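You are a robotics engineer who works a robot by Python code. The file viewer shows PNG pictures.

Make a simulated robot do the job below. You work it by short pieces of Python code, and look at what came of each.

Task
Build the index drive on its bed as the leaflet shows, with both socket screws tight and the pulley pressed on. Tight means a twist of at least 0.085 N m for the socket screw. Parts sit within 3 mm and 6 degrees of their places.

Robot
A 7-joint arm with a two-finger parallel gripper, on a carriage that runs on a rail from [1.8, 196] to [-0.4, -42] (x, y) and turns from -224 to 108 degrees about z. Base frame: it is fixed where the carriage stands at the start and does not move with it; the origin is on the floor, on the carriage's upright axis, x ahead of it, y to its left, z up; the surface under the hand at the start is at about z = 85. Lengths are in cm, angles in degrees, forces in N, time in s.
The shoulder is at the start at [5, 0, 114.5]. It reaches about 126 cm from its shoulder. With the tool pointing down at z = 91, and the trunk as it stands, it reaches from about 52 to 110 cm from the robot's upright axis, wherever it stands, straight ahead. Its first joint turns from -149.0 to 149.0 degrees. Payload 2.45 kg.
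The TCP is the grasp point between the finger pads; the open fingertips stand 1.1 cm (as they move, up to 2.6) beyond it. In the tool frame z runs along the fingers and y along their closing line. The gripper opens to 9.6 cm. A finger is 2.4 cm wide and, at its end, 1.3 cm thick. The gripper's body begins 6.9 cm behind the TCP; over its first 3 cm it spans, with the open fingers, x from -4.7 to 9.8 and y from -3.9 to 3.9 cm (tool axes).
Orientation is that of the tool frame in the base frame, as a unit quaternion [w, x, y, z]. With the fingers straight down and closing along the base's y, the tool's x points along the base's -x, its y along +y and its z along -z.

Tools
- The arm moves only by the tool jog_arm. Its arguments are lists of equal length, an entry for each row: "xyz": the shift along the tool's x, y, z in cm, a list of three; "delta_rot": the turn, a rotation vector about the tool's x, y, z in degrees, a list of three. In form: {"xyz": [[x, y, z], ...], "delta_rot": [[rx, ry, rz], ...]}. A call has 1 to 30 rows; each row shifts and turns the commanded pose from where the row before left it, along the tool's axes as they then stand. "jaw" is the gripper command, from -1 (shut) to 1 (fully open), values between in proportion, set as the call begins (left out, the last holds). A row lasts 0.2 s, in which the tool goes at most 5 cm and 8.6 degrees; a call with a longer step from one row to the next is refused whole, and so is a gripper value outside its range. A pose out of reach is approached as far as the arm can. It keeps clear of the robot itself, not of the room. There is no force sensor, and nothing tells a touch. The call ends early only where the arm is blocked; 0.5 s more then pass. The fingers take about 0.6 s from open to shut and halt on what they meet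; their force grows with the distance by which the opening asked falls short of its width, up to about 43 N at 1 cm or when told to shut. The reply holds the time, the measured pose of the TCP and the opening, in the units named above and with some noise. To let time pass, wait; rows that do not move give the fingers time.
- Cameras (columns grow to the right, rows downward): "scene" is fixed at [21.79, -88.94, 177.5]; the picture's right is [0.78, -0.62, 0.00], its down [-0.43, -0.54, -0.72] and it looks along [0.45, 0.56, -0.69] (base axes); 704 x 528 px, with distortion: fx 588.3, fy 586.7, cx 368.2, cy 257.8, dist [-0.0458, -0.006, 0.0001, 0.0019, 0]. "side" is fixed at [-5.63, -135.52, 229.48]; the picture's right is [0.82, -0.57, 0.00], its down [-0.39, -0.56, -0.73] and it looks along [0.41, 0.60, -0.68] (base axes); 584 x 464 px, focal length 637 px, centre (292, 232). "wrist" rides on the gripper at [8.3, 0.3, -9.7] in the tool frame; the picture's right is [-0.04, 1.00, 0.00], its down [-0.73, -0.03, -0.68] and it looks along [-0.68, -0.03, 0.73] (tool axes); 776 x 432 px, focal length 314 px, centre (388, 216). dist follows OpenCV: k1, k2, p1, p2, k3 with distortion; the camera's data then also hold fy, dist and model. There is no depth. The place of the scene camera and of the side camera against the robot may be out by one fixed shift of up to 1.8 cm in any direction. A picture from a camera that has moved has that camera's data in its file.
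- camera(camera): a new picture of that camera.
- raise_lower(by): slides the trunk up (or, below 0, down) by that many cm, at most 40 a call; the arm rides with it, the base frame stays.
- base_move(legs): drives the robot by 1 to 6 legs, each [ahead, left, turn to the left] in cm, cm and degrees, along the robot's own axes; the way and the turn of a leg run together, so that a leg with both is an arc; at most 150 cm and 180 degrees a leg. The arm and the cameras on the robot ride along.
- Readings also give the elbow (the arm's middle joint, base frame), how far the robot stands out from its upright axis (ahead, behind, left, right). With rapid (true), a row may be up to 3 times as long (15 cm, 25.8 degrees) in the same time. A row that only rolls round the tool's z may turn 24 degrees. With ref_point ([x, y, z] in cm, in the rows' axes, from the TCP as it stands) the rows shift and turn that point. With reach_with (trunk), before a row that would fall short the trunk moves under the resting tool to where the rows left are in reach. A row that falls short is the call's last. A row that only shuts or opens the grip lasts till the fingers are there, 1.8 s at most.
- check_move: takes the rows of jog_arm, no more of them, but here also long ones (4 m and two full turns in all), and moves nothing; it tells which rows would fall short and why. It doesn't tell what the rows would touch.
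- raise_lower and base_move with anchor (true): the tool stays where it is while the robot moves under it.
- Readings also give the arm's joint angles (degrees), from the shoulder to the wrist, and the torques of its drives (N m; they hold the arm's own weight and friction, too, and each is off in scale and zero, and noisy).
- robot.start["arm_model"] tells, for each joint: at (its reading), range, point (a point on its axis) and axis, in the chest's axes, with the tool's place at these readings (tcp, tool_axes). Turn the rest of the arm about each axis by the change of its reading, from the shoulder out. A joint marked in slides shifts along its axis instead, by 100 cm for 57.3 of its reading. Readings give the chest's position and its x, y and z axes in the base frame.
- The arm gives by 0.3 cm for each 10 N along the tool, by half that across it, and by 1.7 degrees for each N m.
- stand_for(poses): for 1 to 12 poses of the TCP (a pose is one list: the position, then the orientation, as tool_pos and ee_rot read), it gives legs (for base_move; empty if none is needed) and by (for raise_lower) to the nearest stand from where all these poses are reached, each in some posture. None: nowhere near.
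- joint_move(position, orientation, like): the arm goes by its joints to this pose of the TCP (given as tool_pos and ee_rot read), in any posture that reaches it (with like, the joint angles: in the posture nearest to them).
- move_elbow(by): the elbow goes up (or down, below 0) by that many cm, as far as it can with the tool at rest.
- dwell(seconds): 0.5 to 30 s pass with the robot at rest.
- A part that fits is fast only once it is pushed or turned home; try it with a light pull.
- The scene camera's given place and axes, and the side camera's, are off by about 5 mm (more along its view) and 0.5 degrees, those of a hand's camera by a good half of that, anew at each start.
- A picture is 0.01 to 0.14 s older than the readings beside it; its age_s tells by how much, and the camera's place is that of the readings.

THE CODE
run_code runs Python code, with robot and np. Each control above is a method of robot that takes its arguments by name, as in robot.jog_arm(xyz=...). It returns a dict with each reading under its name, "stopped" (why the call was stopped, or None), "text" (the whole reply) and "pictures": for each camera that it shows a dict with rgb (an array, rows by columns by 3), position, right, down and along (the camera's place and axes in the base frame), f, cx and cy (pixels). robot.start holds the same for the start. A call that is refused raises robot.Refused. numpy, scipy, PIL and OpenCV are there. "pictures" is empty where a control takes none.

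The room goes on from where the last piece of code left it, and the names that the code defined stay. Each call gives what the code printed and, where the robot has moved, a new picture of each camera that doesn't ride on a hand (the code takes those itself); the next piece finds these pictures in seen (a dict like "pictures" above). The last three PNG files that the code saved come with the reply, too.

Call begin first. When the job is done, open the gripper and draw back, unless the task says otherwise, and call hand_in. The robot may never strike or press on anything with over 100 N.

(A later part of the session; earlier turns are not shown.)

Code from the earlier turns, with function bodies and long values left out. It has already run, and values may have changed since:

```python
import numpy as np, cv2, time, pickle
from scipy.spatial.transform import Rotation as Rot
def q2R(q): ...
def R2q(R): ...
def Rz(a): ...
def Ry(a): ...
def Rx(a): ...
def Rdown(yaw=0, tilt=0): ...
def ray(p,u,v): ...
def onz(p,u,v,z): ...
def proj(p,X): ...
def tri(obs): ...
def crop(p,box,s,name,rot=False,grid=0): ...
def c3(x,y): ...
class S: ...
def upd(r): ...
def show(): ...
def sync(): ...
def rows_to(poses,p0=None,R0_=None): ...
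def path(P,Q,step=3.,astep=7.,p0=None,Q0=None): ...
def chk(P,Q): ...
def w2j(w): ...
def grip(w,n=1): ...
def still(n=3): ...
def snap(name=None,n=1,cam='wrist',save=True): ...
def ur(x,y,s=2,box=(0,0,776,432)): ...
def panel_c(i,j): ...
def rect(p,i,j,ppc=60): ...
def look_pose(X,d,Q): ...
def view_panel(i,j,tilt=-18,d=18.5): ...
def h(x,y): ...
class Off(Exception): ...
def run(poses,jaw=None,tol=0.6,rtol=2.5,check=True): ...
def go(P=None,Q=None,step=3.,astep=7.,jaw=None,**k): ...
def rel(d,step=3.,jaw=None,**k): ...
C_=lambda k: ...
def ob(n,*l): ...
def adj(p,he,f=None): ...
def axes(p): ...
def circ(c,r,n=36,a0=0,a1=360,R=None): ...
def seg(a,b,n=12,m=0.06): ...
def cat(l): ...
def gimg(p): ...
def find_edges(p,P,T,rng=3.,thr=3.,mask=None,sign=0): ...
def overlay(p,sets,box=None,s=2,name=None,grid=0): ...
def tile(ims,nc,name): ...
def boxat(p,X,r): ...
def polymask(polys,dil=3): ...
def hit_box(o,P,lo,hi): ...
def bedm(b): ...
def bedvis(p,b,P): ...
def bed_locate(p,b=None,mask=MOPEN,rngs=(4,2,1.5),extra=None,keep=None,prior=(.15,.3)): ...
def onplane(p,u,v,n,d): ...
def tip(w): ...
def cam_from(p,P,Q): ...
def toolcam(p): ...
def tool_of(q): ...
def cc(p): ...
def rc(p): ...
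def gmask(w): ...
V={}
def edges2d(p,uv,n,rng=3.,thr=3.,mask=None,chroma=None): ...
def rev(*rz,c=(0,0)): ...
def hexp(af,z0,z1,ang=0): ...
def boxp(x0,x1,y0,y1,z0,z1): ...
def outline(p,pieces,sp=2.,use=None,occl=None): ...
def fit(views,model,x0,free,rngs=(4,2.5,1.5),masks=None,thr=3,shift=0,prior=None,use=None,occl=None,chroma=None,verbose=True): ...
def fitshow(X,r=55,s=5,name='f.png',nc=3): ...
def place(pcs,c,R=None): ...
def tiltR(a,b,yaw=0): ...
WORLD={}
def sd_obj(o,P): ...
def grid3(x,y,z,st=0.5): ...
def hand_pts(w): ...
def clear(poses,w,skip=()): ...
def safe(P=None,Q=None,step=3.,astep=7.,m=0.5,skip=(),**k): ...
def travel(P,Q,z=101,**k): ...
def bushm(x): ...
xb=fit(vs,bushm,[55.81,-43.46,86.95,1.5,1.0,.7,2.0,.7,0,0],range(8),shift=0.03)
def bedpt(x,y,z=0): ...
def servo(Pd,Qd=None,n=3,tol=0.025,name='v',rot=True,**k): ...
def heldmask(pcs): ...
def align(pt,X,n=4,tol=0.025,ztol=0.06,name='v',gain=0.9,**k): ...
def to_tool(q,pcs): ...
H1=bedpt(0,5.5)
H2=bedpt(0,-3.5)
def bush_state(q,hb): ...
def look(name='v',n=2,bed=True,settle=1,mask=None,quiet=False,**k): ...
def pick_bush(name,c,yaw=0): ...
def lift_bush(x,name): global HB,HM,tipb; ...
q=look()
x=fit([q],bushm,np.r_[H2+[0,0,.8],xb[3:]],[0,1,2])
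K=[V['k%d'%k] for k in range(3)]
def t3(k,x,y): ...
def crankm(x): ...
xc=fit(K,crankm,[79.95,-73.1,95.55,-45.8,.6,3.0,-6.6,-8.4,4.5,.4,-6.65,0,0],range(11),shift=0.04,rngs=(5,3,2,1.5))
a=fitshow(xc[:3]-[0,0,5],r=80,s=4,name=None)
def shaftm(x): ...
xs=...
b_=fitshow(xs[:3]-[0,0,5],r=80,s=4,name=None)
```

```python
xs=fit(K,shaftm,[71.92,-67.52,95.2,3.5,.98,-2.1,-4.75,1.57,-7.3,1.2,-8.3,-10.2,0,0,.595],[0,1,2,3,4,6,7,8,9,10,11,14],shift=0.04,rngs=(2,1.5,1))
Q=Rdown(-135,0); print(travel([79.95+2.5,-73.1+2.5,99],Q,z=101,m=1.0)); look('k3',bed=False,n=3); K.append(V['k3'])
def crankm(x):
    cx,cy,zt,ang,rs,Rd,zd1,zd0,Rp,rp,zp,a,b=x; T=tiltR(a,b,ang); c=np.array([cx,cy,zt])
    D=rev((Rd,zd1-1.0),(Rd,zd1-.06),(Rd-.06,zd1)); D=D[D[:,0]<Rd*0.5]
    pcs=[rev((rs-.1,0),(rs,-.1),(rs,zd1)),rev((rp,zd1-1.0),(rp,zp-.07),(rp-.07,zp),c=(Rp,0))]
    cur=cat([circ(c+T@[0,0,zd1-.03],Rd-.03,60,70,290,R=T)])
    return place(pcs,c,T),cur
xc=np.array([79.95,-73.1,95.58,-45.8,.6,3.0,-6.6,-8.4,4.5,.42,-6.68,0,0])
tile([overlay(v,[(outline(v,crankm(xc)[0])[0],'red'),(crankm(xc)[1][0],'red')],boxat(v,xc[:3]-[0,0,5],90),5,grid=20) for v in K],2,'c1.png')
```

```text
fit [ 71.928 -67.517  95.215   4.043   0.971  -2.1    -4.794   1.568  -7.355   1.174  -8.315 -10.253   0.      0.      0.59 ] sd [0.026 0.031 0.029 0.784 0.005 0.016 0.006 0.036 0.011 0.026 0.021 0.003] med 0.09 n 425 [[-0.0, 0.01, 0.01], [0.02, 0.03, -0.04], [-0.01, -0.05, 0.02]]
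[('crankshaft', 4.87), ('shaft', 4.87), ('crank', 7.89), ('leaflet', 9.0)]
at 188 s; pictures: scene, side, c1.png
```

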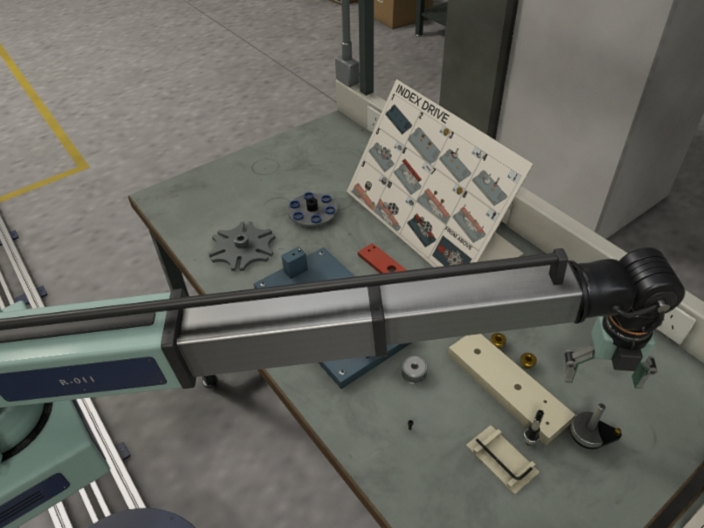

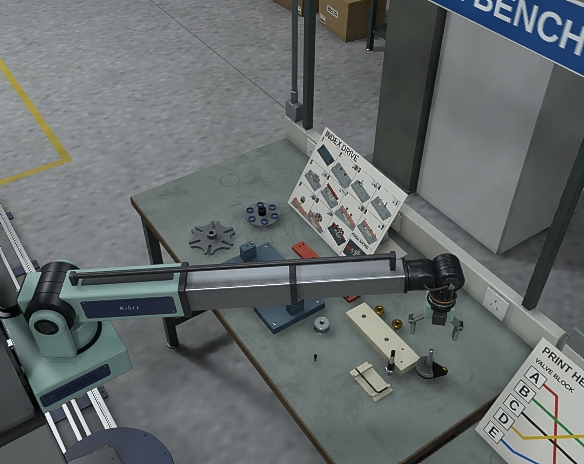

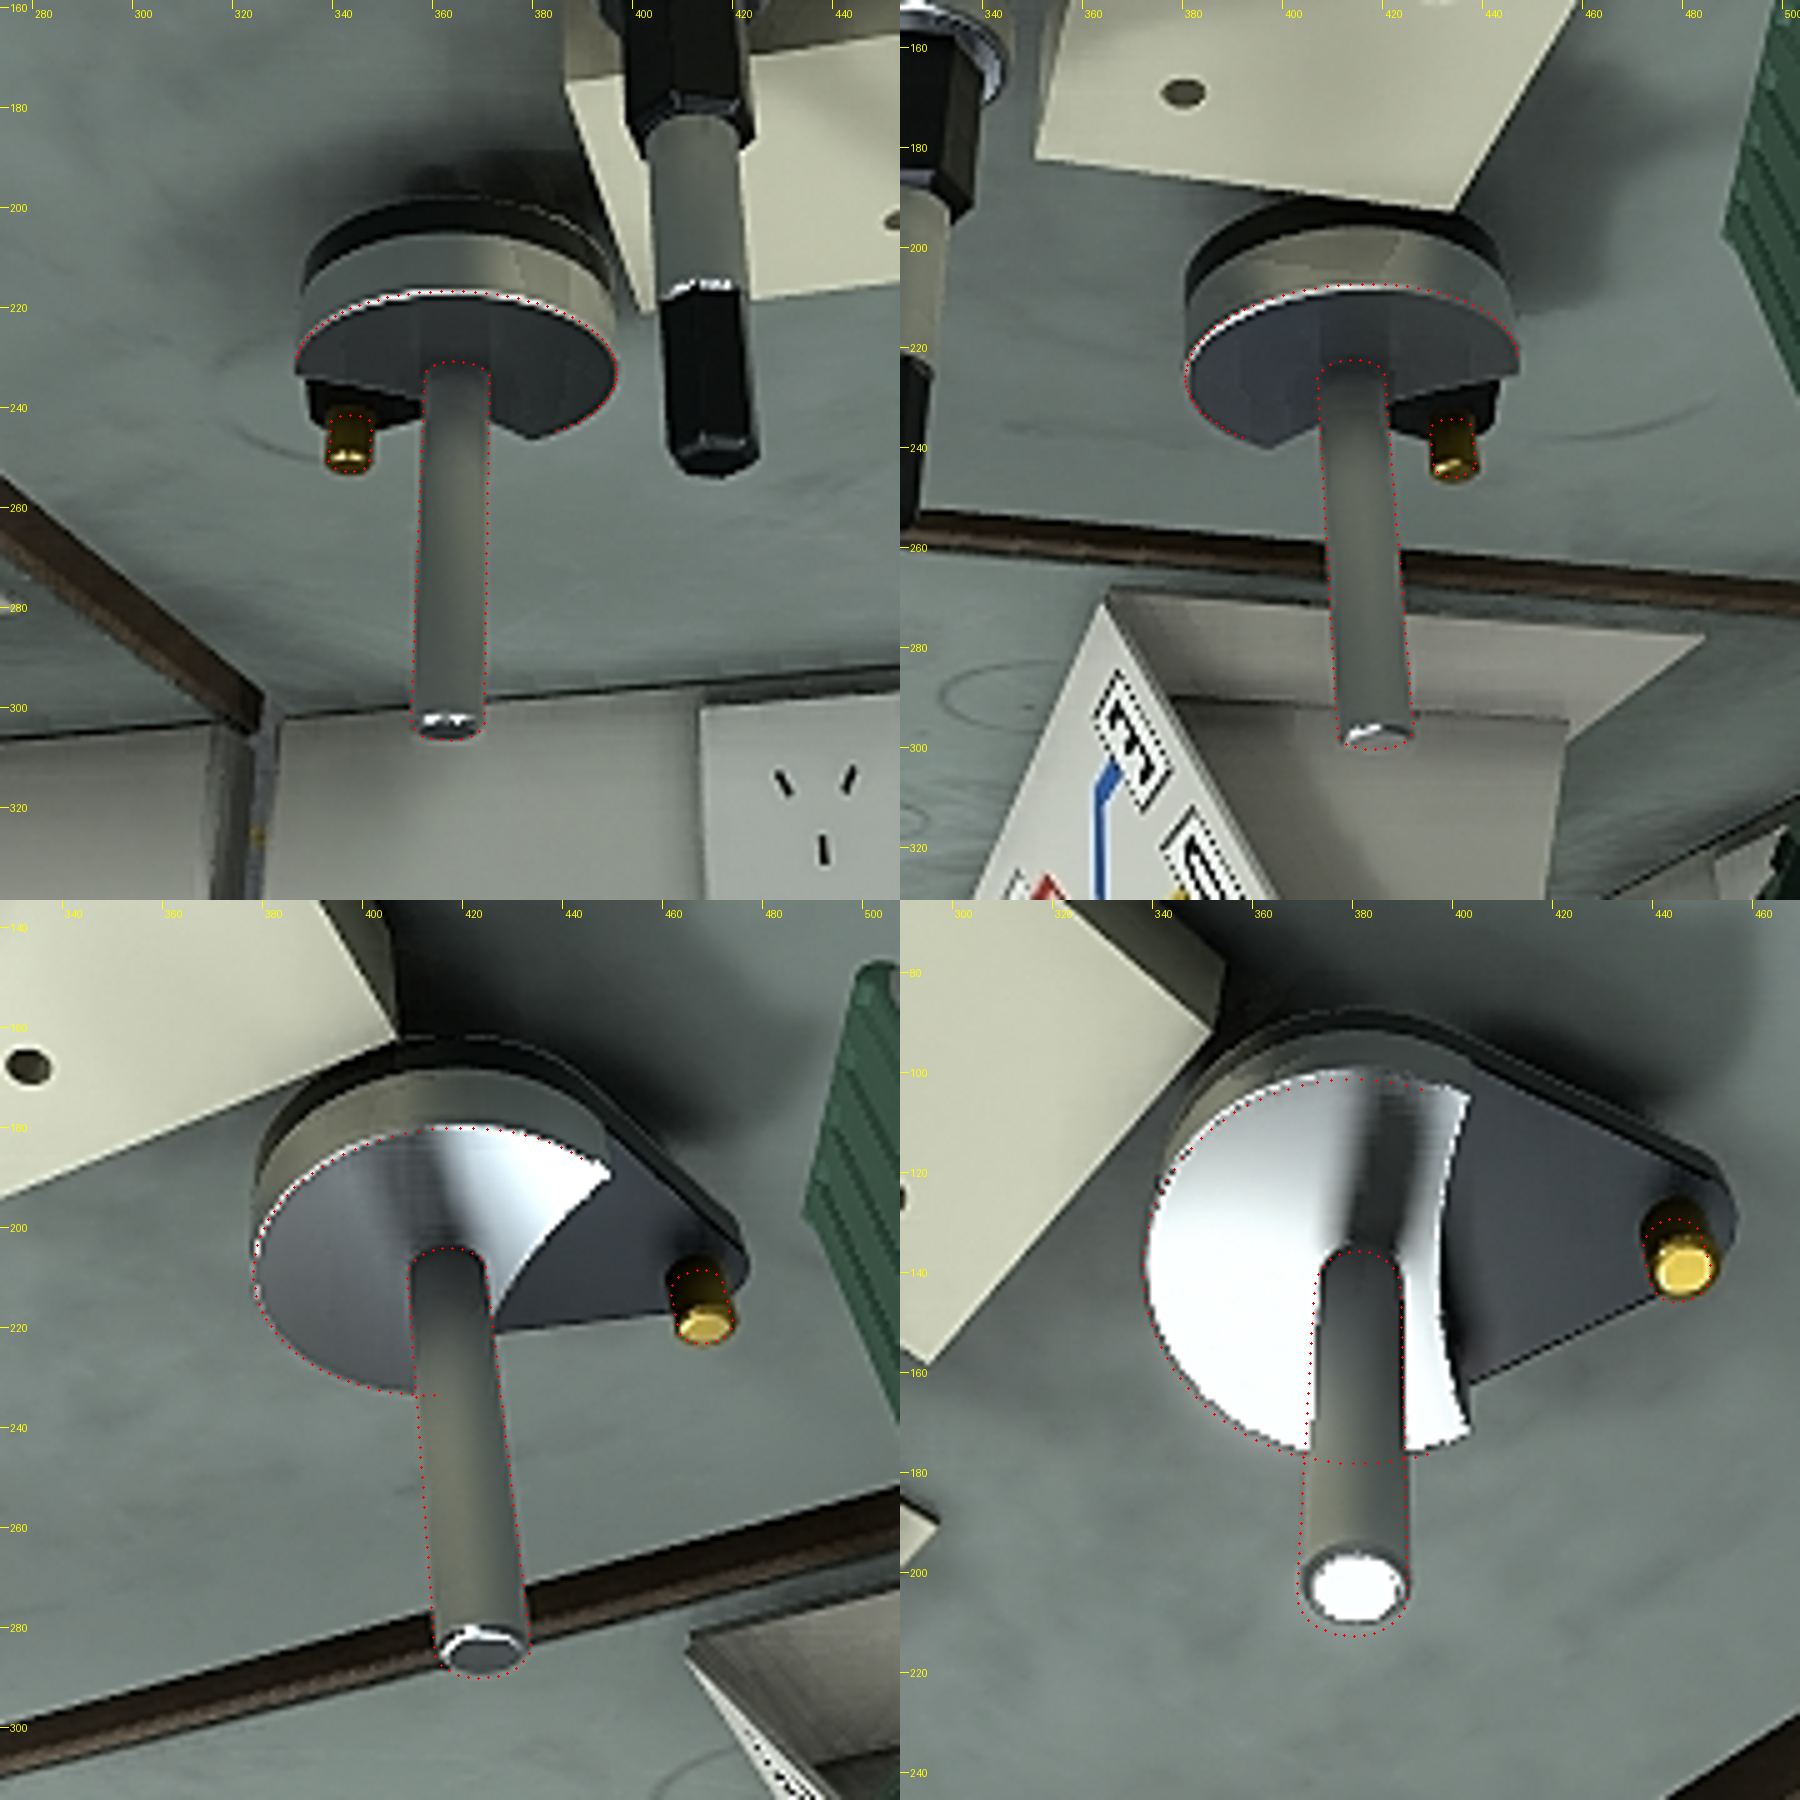

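```python
def crankm(x):
    cx,cy,zt,ang,rs,Rd,zd1,zd0,Rp,rp,zp,a,b,xcut=x; T=tiltR(a,b,ang); c=np.array([cx,cy,zt])
    pcs=[rev((rs-.1,0),(rs,-.1),(rs,zd1)),rev((rp,zd1-1.3),(rp,zp-.07),(rp-.07,zp),c=(Rp,0))]
    cur=cat([circ(c+T@[0,0,zd1-.03],Rd-.03,60,70,290,R=T),circ(c+T@[9,0,zd1],9-xcut,24,163,197,R=T)])
    return place(pcs,c,T),cur
xc=fit(K,crankm,[79.96,-73.08,95.56,-45.8,.6,3.0,-6.6,-8.4,4.5,.45,-6.65,0,0,1.1],[0,1,2,3,4,5,6,8,9,10,13],shift=0.05,rngs=(2,1.5,1.2))
fitshow(xc[:3]-[0,0,5],r=80,s=5,name='c2.png',nc=2)
grip(3.2); Q=Rdown(-135,0)
safe([xc[0],xc[1],99.5],Q,step=2); print(safe([xc[0],xc[1],95.9],Q,step=1,m=0.5))
q=look(bed=False); x=fit([q],crankm,xc,[0,1,2,3],rngs=(3,2,1.2)); P,Q1=tool_of(q); print(P,'in hand',Q1.T@(x[:3]-P))
fitshow(x[:3]-[0,0,4],r=110,s=4,name='c1.png')
```

```text
fit [ 79.998 -73.118  95.525 -45.589   0.591   2.985  -6.546  -8.4     4.509   0.472  -6.707   0.      0.      1.066] sd [0.029 0.037 0.034 0.113 0.002 0.006 0.014 0.013 0.007 0.024 0.006] med 0.18 n 840 [[0.01, 0.0, -0.04], [0.0, 0.1, -0.03], [0.03, -0.03, 0.01], [-0.05, -0.04, 0.08]]
[('crankshaft', 0.6), ('crank', 3.31), ('shaft', 4.65), ('block', 5.36)]
fit [ 80.048 -73.079  95.487 -45.562   0.591   2.985  -6.546  -8.4     4.509   0.472  -6.707   0.      0.      1.066] sd [0.007 0.006 0.013 0.09 ] med 0.24 n 202 
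[ 79.96  -73.174  95.867] in hand [ 0.129 -0.006  0.381]
at 192 s; pictures: scene, side, c2.png, c1.png
```

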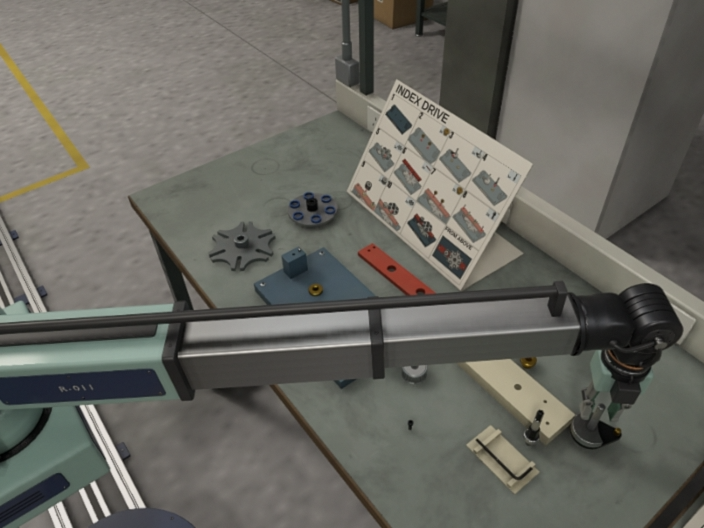

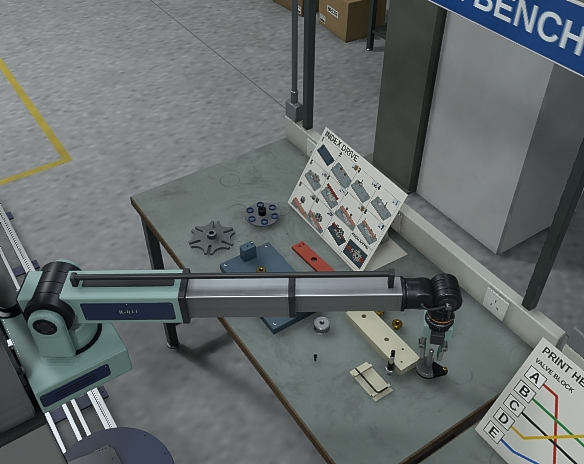

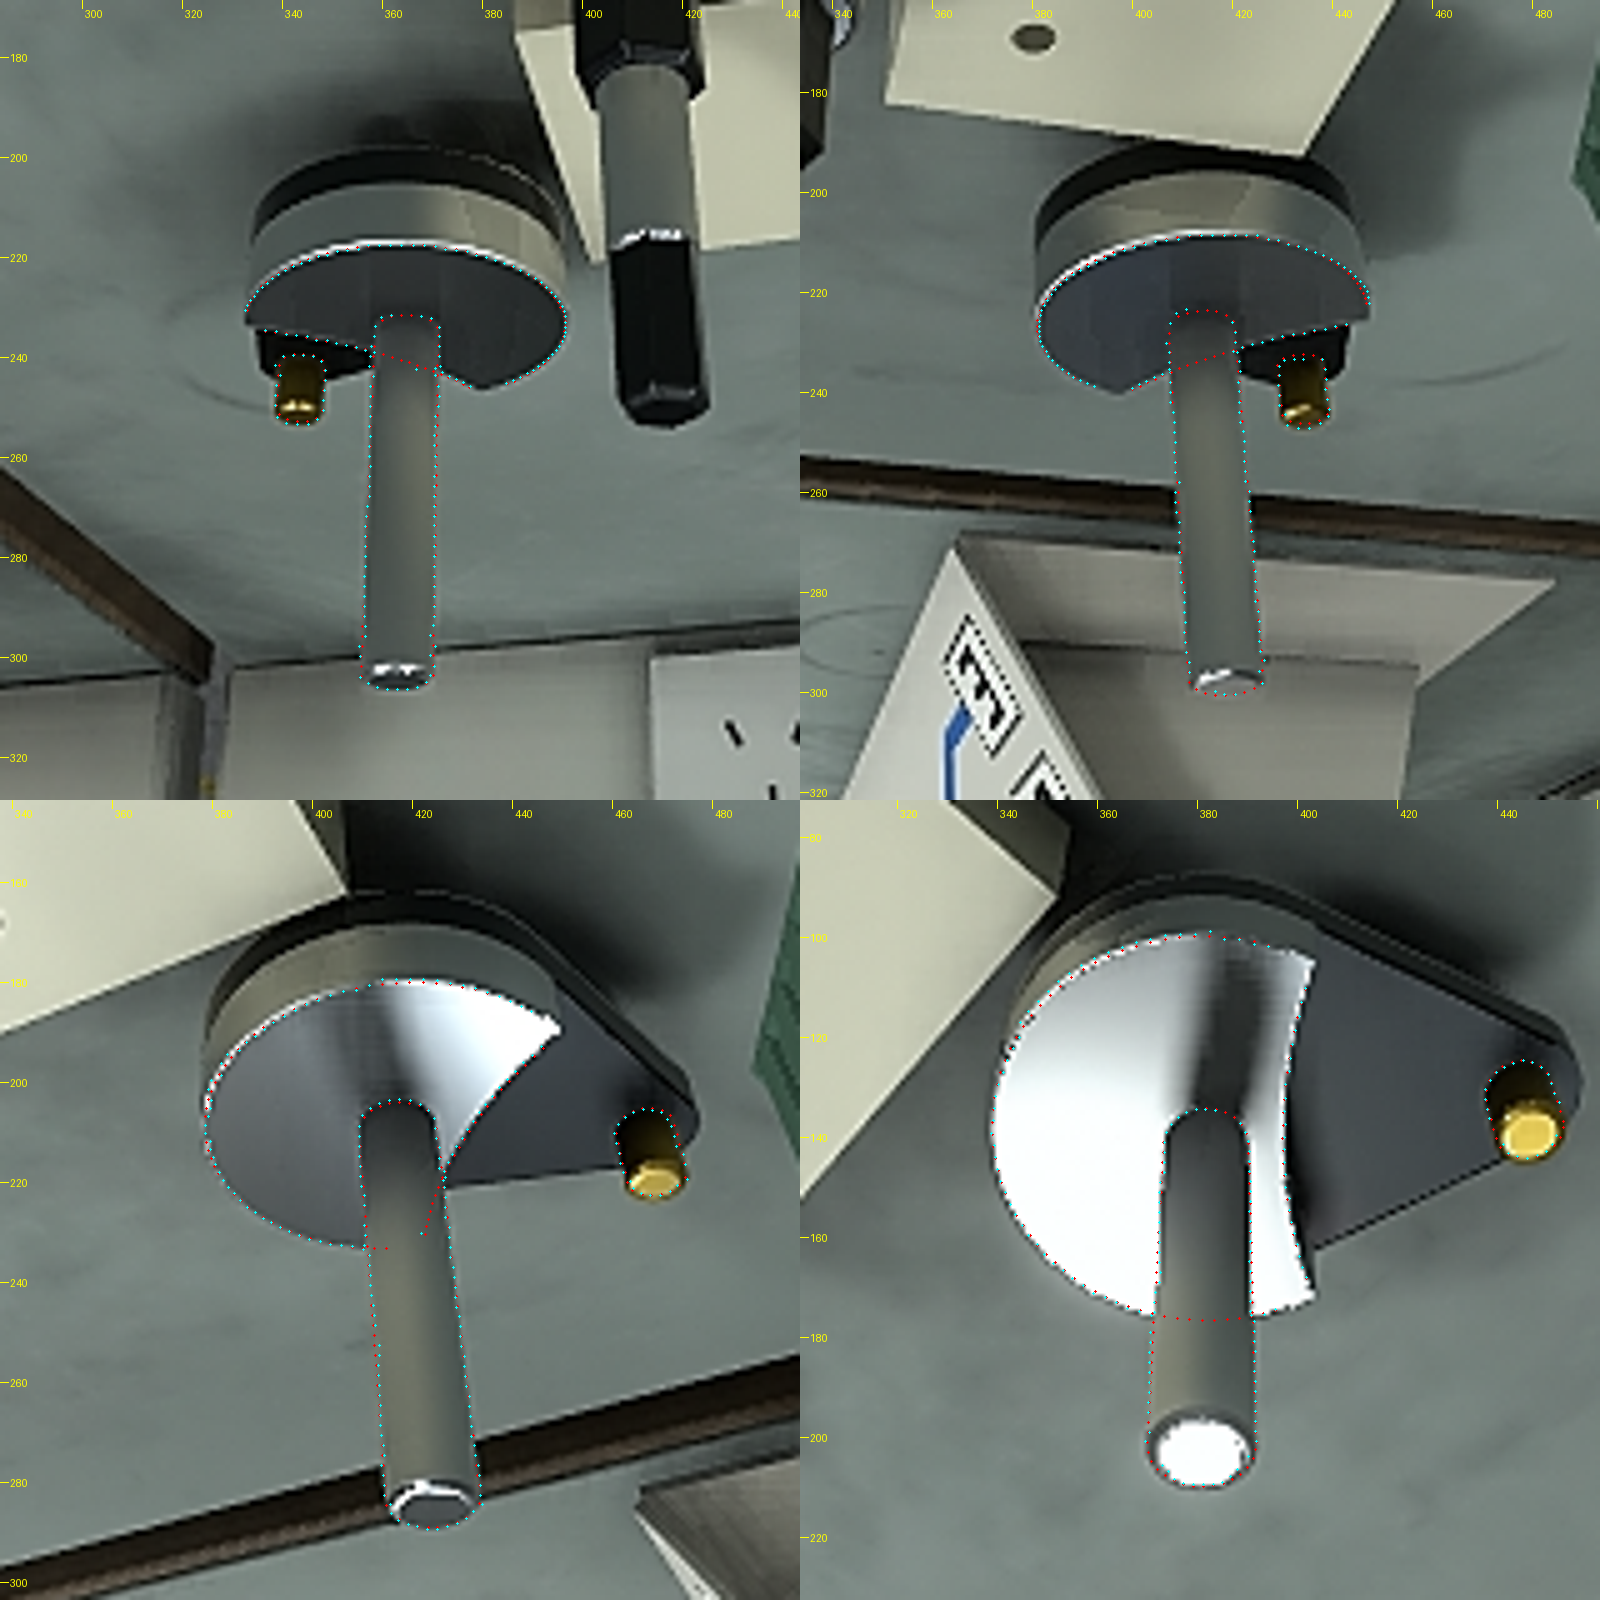

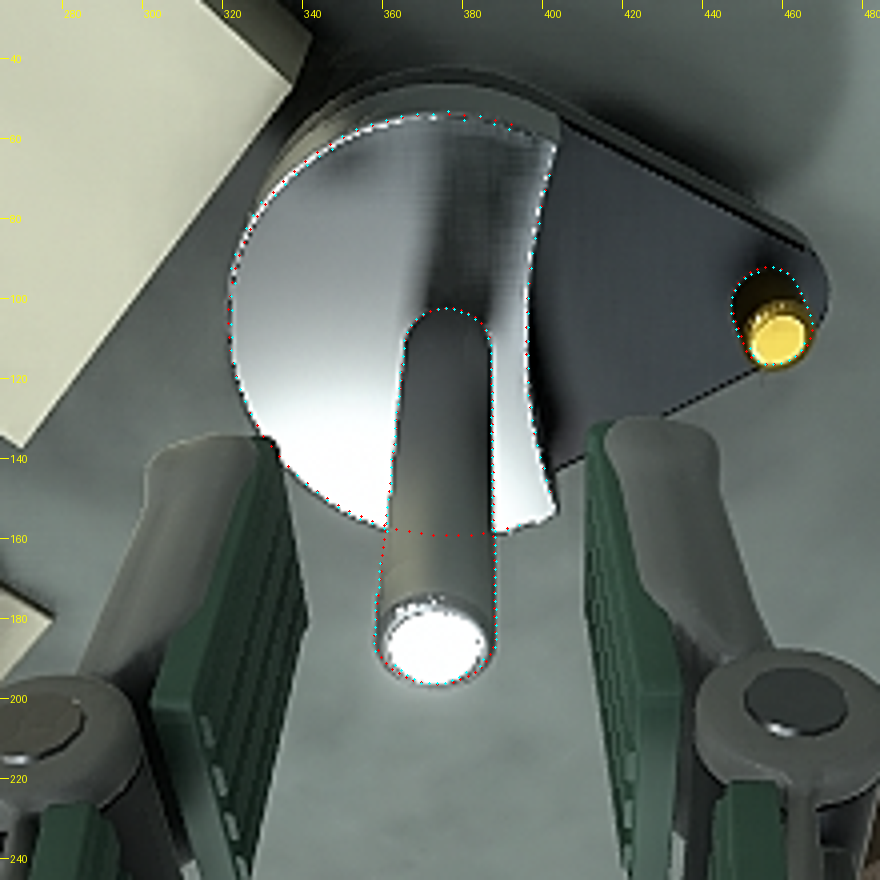

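```python
def inhand(q,model,x,c,Rw):
    P,Q=tool_of(q); return Q.T@(c-P),Q.T@Rw
def crank_pose(x): return x[:3],tiltR(x[11],x[12],x[3])
def crank_from(q,hp,hR):
    P,Q=tool_of(q); x=xc.copy(); x[:3]=P+Q@hp; Rw=Q@hR; z=Rw[:,2]; rv=np.degrees(np.cross([0,0,1],z)); x[11:13]=rv[:2]
    Y=tiltR(*rv[:2]).T@Rw; x[3]=np.degrees(np.arctan2(Y[1,0],Y[0,0])); return x
hp0,hR0=inhand(q,crankm,x,*crank_pose(x))
grip(2.0); grip(1.5); grip(0.0); q=look(bed=False); print('w',S.w)
x=fit([q],crankm,crank_from(q,hp0,hR0),[0,1,2,3,11,12],rngs=(3,2,1.2)); hp,hR=inhand(q,crankm,x,*crank_pose(x)); print(hp,'stub',hp+hR@[0,0,-10.5],'was',hp0+hR0@[0,0,-10.5])
rel([0,0,1],step=.3); rel([0,0,4],step=1); q=look(bed=False)
x=fit([q],crankm,crank_from(q,hp,hR),[0,1,2,3,11,12],rngs=(3,2,1.2)); hp,hR=inhand(q,crankm,x,*crank_pose(x)); print(hp,'stub',hp+hR@[0,0,-10.5])
fitshow(x[:3]-[0,0,4],r=110,s=4,name='c1.png'); show()
```

```text
w 1.18
fit [ 80.081 -73.039  95.525 -45.642   0.591   2.985  -6.546  -8.4     4.509   0.472  -6.707  -0.157   0.145   1.066] sd [0.021 0.014 0.026 0.114 0.107 0.165] med 0.19 n 123 
[ 0.181 -0.013  0.346] stub [ 0.114 -0.024 10.846] was [ 0.105 -0.031 10.881]
fit [ 79.99  -73.058 100.416 -45.399   0.591   2.985  -6.546  -8.4     4.509   0.472  -6.707  -0.277  -0.199   1.066] sd [0.021 0.014 0.025 0.131 0.106 0.159] med 0.20 n 125 
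[ 0.092 -0.048  0.451] stub [ 0.064  0.001 10.951]
t 198.0 p [ 79.99 -73.15 100.79] cmd [ 79.998 -73.118 100.9  ] err [-0.008 -0.032 -0.11 ] rerr [ 0.044 -0.106 -0.078] w 1.18 
   q [ 35.3  95.   13.3  13.2   0.1 -94.8  99.9] tq [-1.43 36.33  3.27  1.45 -0.09  0.37 -0.01] stop None
at 198 s; pictures: scene, side, c1.png
```

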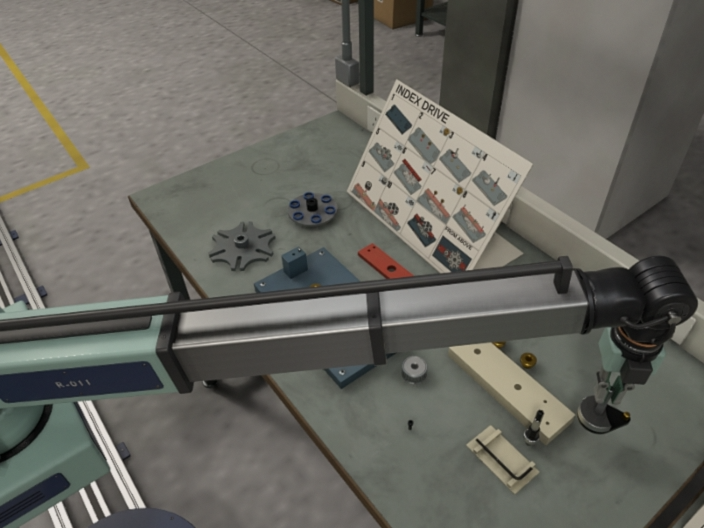

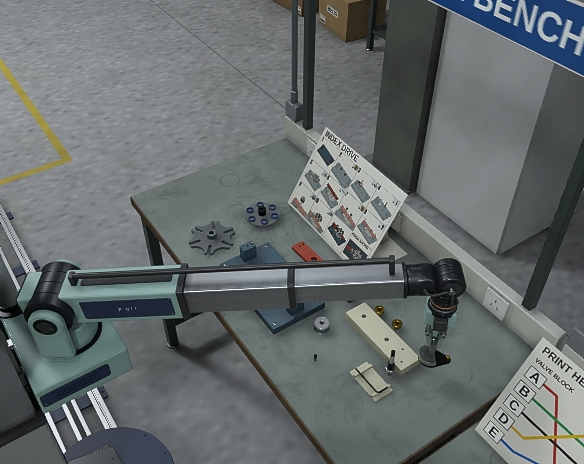

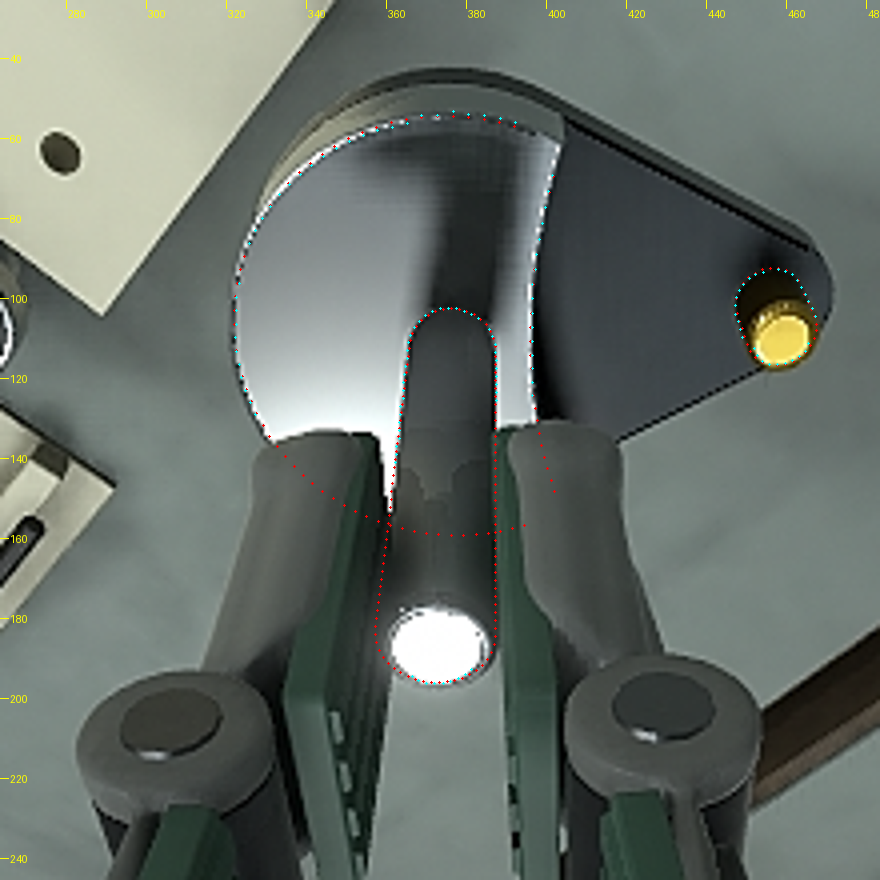

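```python
for k in ('crank','crankshaft'): WORLD.pop(k,None)
hp=np.array([0.13,-0.02,0.38]); stub=np.array([0.095,-0.012,10.88])
xk=crank_from(q,hp,hR); T_=tiltR(xk[11],xk[12],xk[3])
HM=heldmask(to_tool(q,place([np.vstack([rev((3.0,-6.5),(3.0,-8.5)),rev((.95,-6.6),(.95,-8.5),c=(4.5,0))])],xk[:3],T_)))
rel([0,0,7.5],step=2)
Q=Rdown(0,0); B1=H1+[0,0,0.82]
safe([70,-45,108.4],Rdown(-60,0),step=3); safe([B1[0],B1[1],108.4]-(Q@stub)*[1,1,0],Q,step=3)
safe(B1+[0,0,2.5]-Q@stub,step=2); q=look(mask=HM)
x=fit([q],crankm,crank_from(q,hp,hR),[0,1,3,11,12],rngs=(3,2,1.2)); a,b_=inhand(q,crankm,x,*crank_pose(x)); print(a,'stub',a+b_@[0,0,-10.5])
overlay(q,[(q['E'],'yellow'),(circ(B1,1.5)[0],'red')],name='c1.png')
```

```text
v n 129 med 0.12 tool [ 62.769 -18.077 101.601] -cmd [-0.027 -0.003  0.031] rot [-0.01 -0.09 -0.06] sd 0.019 fix [-0.03  0.03  0.02]
fit [ 62.703 -18.112 101.221  88.282   0.591   2.985  -6.546  -8.4     4.509   0.472  -6.707   0.038   0.588   1.066] sd [0.007 0.004 0.099 0.041 0.081] med 0.21 n 128 
[ 0.067 -0.035  0.38 ] stub [ 0.191 -0.027 10.879]
at 207 s; pictures: scene, side, c1.png
```

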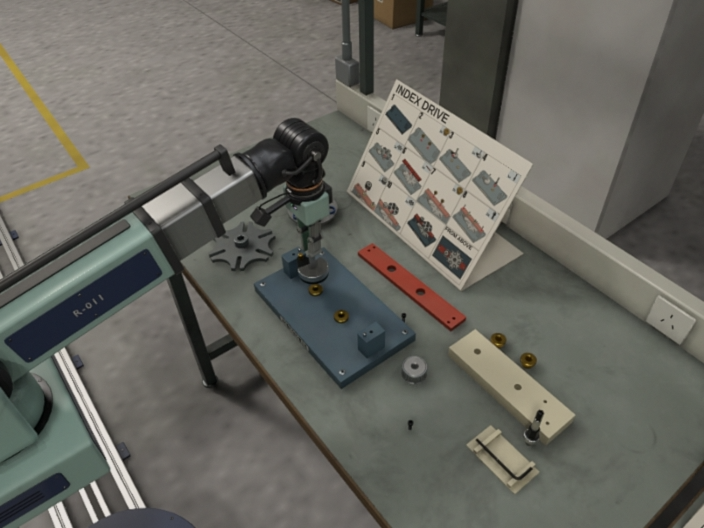

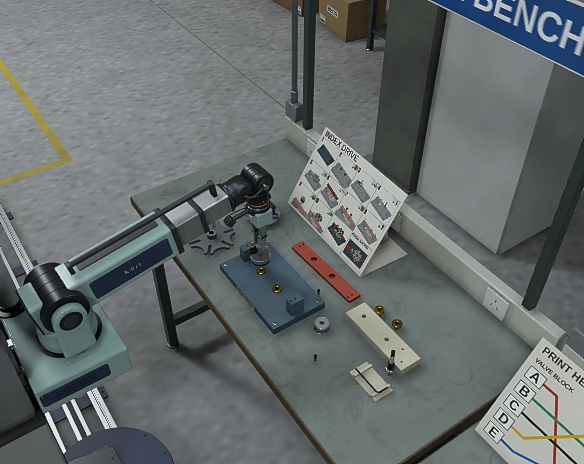

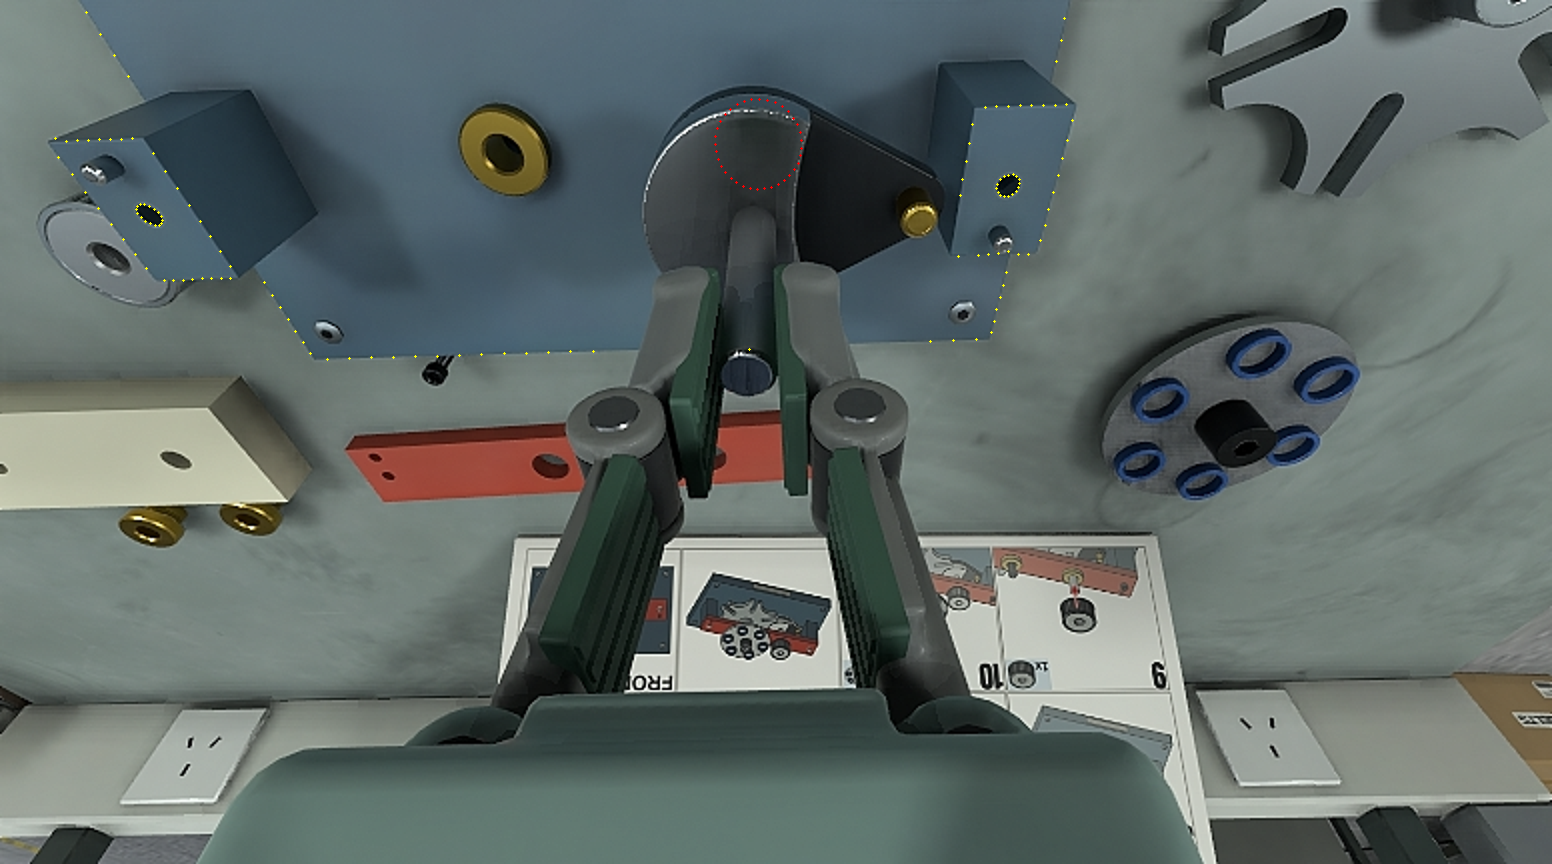

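```python
xk=crank_from(q,hp,Rot.from_matrix(hR).as_matrix())
def crank2(x):
    pcs,cur=crankm(x); T=tiltR(x[11],x[12],x[3])
    return pcs+place([np.vstack([rev((3.0,x[7]),(3.0,x[7]+.6)),rev((.95,x[7]),(.95,x[7]+.6),c=(4.5,0))])],x[:3],T),cur
a=overlay(q,[(outline(q,crankm(xk)[0])[0],'red'),(crankm(xk)[1][0],'red')],(310,30,490,210),5,grid=20)
a.save('c1.png')
```

```text
at 207 s; pictures: c1.png
```

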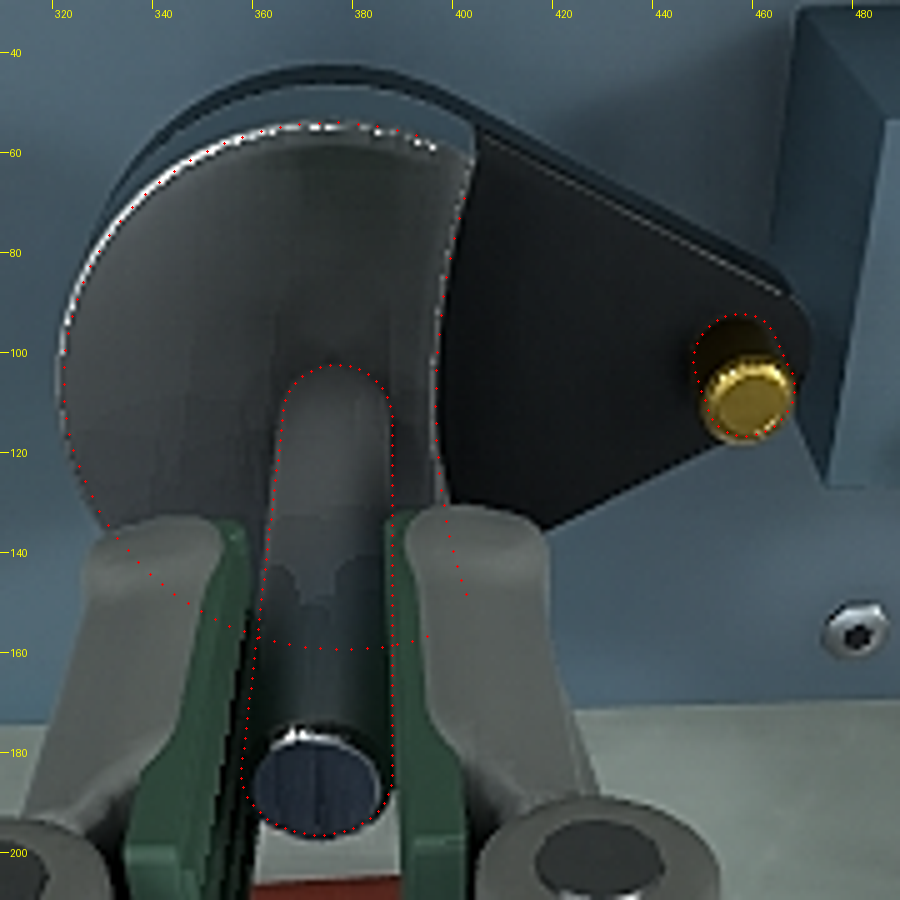

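```python
stub=np.array([0.11,-0.02,10.88]); B1=H1+[0.02,0.01,0.82]
safe(B1+[0,0,.4]-Rdown(0,0)@stub,step=.7); q=align(stub,B1+[0,0,.35],mask=HM,tol=0.03)
def lower(dzs,pt,lim=0.15,step=0.2,**k):
    for dz in dzs:
        rel([0,0,-dz],step=step,tol=1.2); q=look(quiet=True,**k); P,Q=tool_of(q); e=P-S.cp
        print('pt',P+Q@pt,'lag',e,'rot',Rot.from_matrix(Q@S.cR.T).as_rotvec(degrees=True).round(2),'n',q.get('nok'),'tq',S.tq[:6].round(1))
        if e[2]>lim: break
    return q
q=lower([.45,.3,.5,.5,.3,.2,.2,.2],stub,mask=HM)
crop(q,(250,20,530,230),4,'c1.png',grid=20)
```

```text
v n 126 med 0.11 tool [ 62.826 -18.074  99.47 ] -cmd [-0.005 -0.018 -0.   ] rot [-0.02 -0.13 -0.06] sd 0.016 fix [0.04 0.03 0.04]
   miss [-0.019  0.022 -0.049]
pt [ 62.751 -18.065  88.087] lag [ 0.006  0.014 -0.052] rot [-0.02 -0.13 -0.07] n 124 tq [-1.5 23.2  4.1  2.8 -0.2  0.4]
pt [ 62.776 -18.061  87.765] lag [ 0.028  0.011 -0.075] rot [ 0.02 -0.14 -0.07] n 121 tq [-1.4 23.   4.   2.9 -0.2  0.4]
pt [ 62.765 -18.02   87.318] lag [ 0.014  0.06  -0.022] rot [-0.03 -0.16 -0.07] n 117 tq [-1.9 23.5  2.8  2.5 -0.2  0.3]
pt [ 62.74  -18.045  86.783] lag [-0.009  0.031 -0.057] rot [-0.   -0.14 -0.07] n 114 tq [-1.2 23.5  2.7  2.1 -0.2  0.3]
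pt [ 62.76  -18.048  86.514] lag [ 0.007  0.022 -0.026] rot [ 0.03 -0.17 -0.05] n 113 tq [-1.1 23.5  2.6  1.5 -0.2  0.3]
pt [ 62.726 -18.123  86.25 ] lag [-0.031 -0.059 -0.09 ] rot [ 0.06 -0.18 -0.04] n 108 tq [-1.5 23.4  2.4  1.6 -0.2  0.3]
pt [ 62.709 -18.106  86.205] lag [-0.071 -0.018  0.065] rot [-0.07 -0.31 -0.05] n 108 tq [-1.9 21.7  0.8 -0.1  0.1  0.1]
pt [ 62.702 -18.101  86.202] lag [-0.061 -0.028  0.262] rot [ 0.01 -0.22 -0.04] n 107 tq [-1.6 19.9  1.2  0.  -0.   0.1]
at 218 s; pictures: scene, side, c1.png
```

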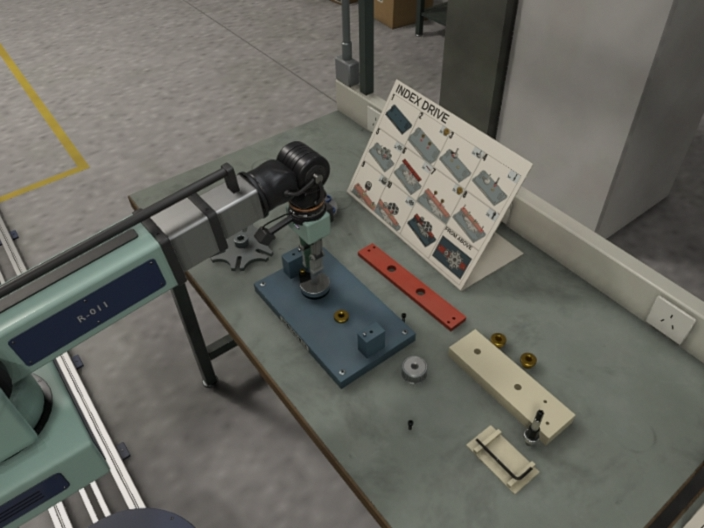

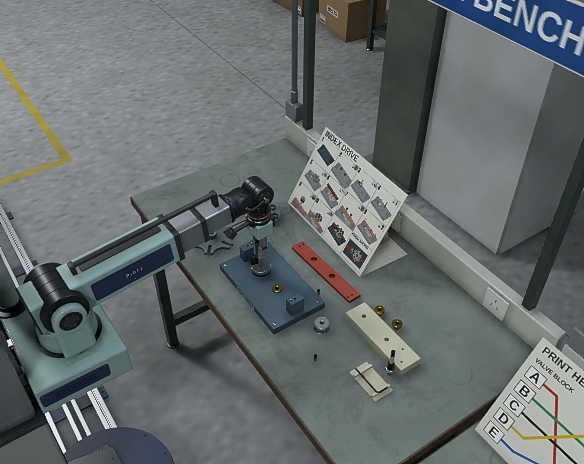

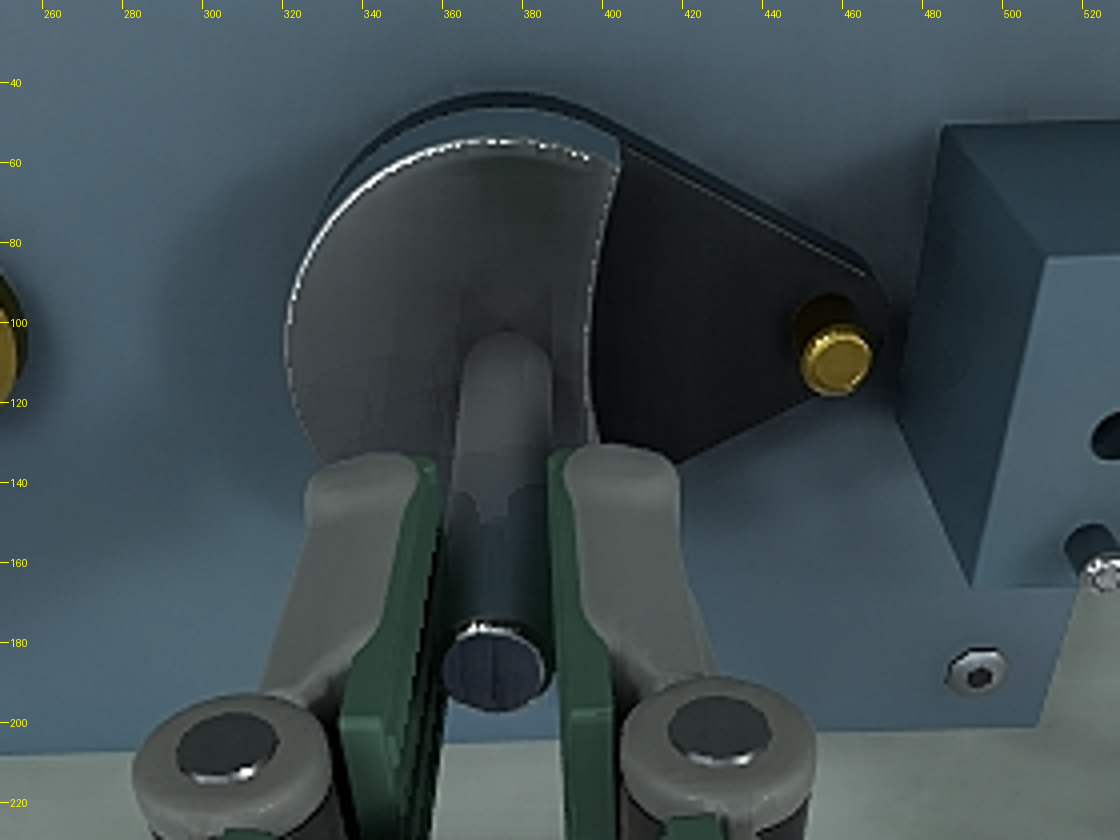

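```python
rel([0,0,.2],step=.2); grip(3.2); q=look(mask=HM)
def crank_check(q):
    x=xc.copy(); x[:4]=[H1[0],H1[1],96.71,89.5]; x=fit([q],crankm,x,[0,1,3,11,12],rngs=(4,2,1.2)); return x
x=crank_check(q); pin=onz(q,458.5,109,90.0); print(pin-H1)
fitshow(x[:3]-[0,0,4],r=110,s=4,name='c1.png')
rel([0,0,1],step=.5); rel([0,0,4],step=2)
WORLD['crank']=('cyl',H1[:2],5.4,88,90.3); WORLD['crankshaft']=('cyl',H1[:2],.7,88,96.8)
# shaft: vertices at 3.5 deg, so flats face 33.5 and 93.5 deg: close along 93.5 deg
Q=Rdown(3.7,0); print(travel([xs[0],xs[1],99.5],Q,z=103)); q=look('k4',bed=False,n=3)
xs2=fit(K+[q],shaftm,xs,[0,1,2,3],shift=0.05,rngs=(3,2,1.2))
print(safe([xs2[0],xs2[1],95.8],Q,step=1)); q=look(bed=False,n=3)
x=fit([q],shaftm,xs2,[0,1,2,3],rngs=(3,2,1.2)); P,Q1=tool_of(q); print(P,'in hand',Q1.T@(x[:3]-P))
fitshow(x[:3]-[0,0,4],r=90,s=5,name='c2.png')
```

```text
v n 103 med 0.10 tool [ 62.777 -18.093  96.986] -cmd [-0.055 -0.037 -0.034] rot [ 0.04 -0.15 -0.03] sd 0.016 fix [-0.04 -0.03  0.  ]
fit [ 62.71  -18.133  96.71   89.073   0.591   2.985  -6.546  -8.4     4.509   0.472  -6.707   0.133  -0.344   1.066] sd [0.007 0.003 0.096 0.03  0.072] med 0.17 n 198 
[-0.036  4.424  2.63 ]
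[('shaft', 1.93), ('block', 8.92), ('leaflet', 9.0), ('stand', 9.54)]
fit [ 71.917 -67.543  95.205   3.971   0.971  -2.1    -4.794   1.568  -7.355   1.174  -8.315 -10.253   0.      0.      0.59 ] sd [0.028 0.026 0.031 0.52 ] med 0.11 n 582 [[-0.01, -0.02, 0.01], [0.01, 0.01, -0.05], [-0.02, -0.07, 0.01], [0.25, 0.01, -0.06], [-0.04, 0.07, 0.13]]
Traceback (most recent call last):
  File "code38", line 12, in <module>
    print(safe([xs2[0],xs2[1],95.8],Q,step=1)); q=look(bed=False,n=3)
          ~~~~^^^^^^^^^^^^^^^^^^^^^^^^^^^^^^^
Off: clearance [('shaft', 0.3), ('block', 5.22), ('stand', 5.91), ('table', 8.21)]
at 227 s; pictures: scene, side, c1.png
```

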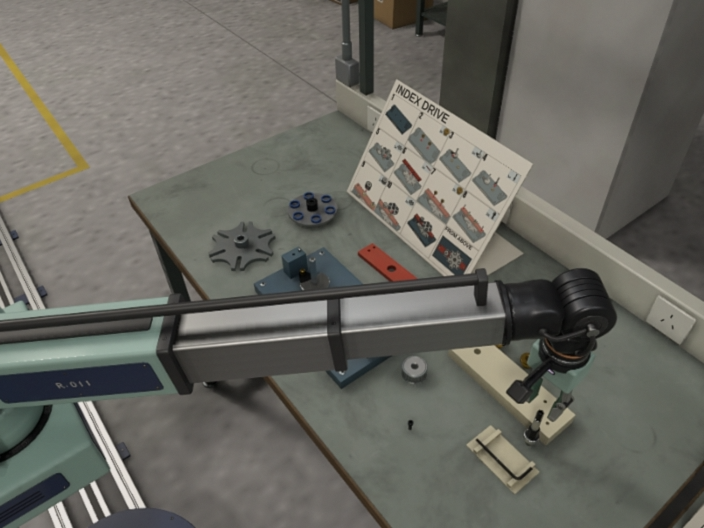

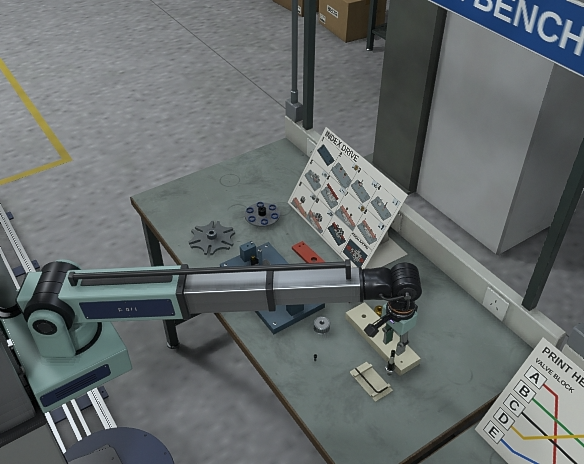

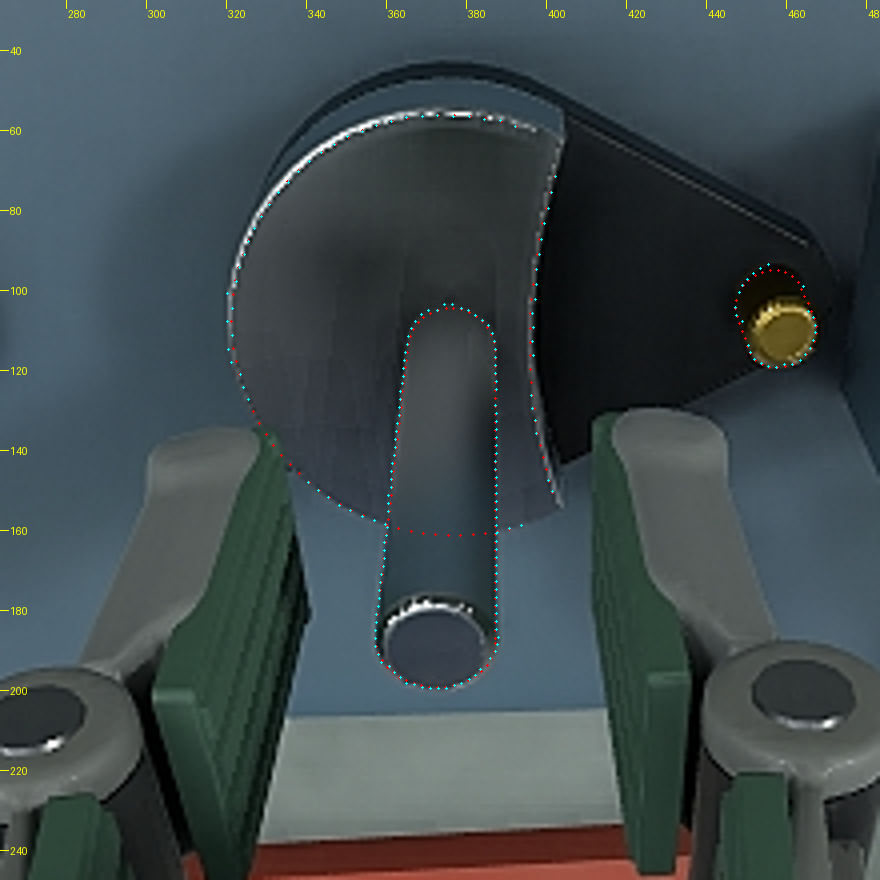

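```python
def ortho(p,c,z,half,ppc=40):
    n=int(2*half*ppc); a,b=np.meshgrid((np.arange(n)-n/2)/ppc,(np.arange(n)-n/2)/ppc)
    X=np.stack([c[0]-b,c[1]-a,np.full_like(a,z)],-1)   # up = +x, left = +y
    uv=proj(p,X.reshape(-1,3)).reshape(n,n,2).astype(np.float32)
    return cv2.remap(p['rgb'],uv[...,0],uv[...,1],cv2.INTER_CUBIC)
tile([ortho(V['S2'],(58.62,5.66),87.85,2,160),ortho(V['S2'],(58.62,5.66),85.8,8,40),ortho(V['B0'],(78.16,5.58),88.55,2,160),ortho(V['B0'],(78.16,5.58),86.3,8,40)],2,'c1.png')
```

```text
at 227 s; pictures: c1.png
```

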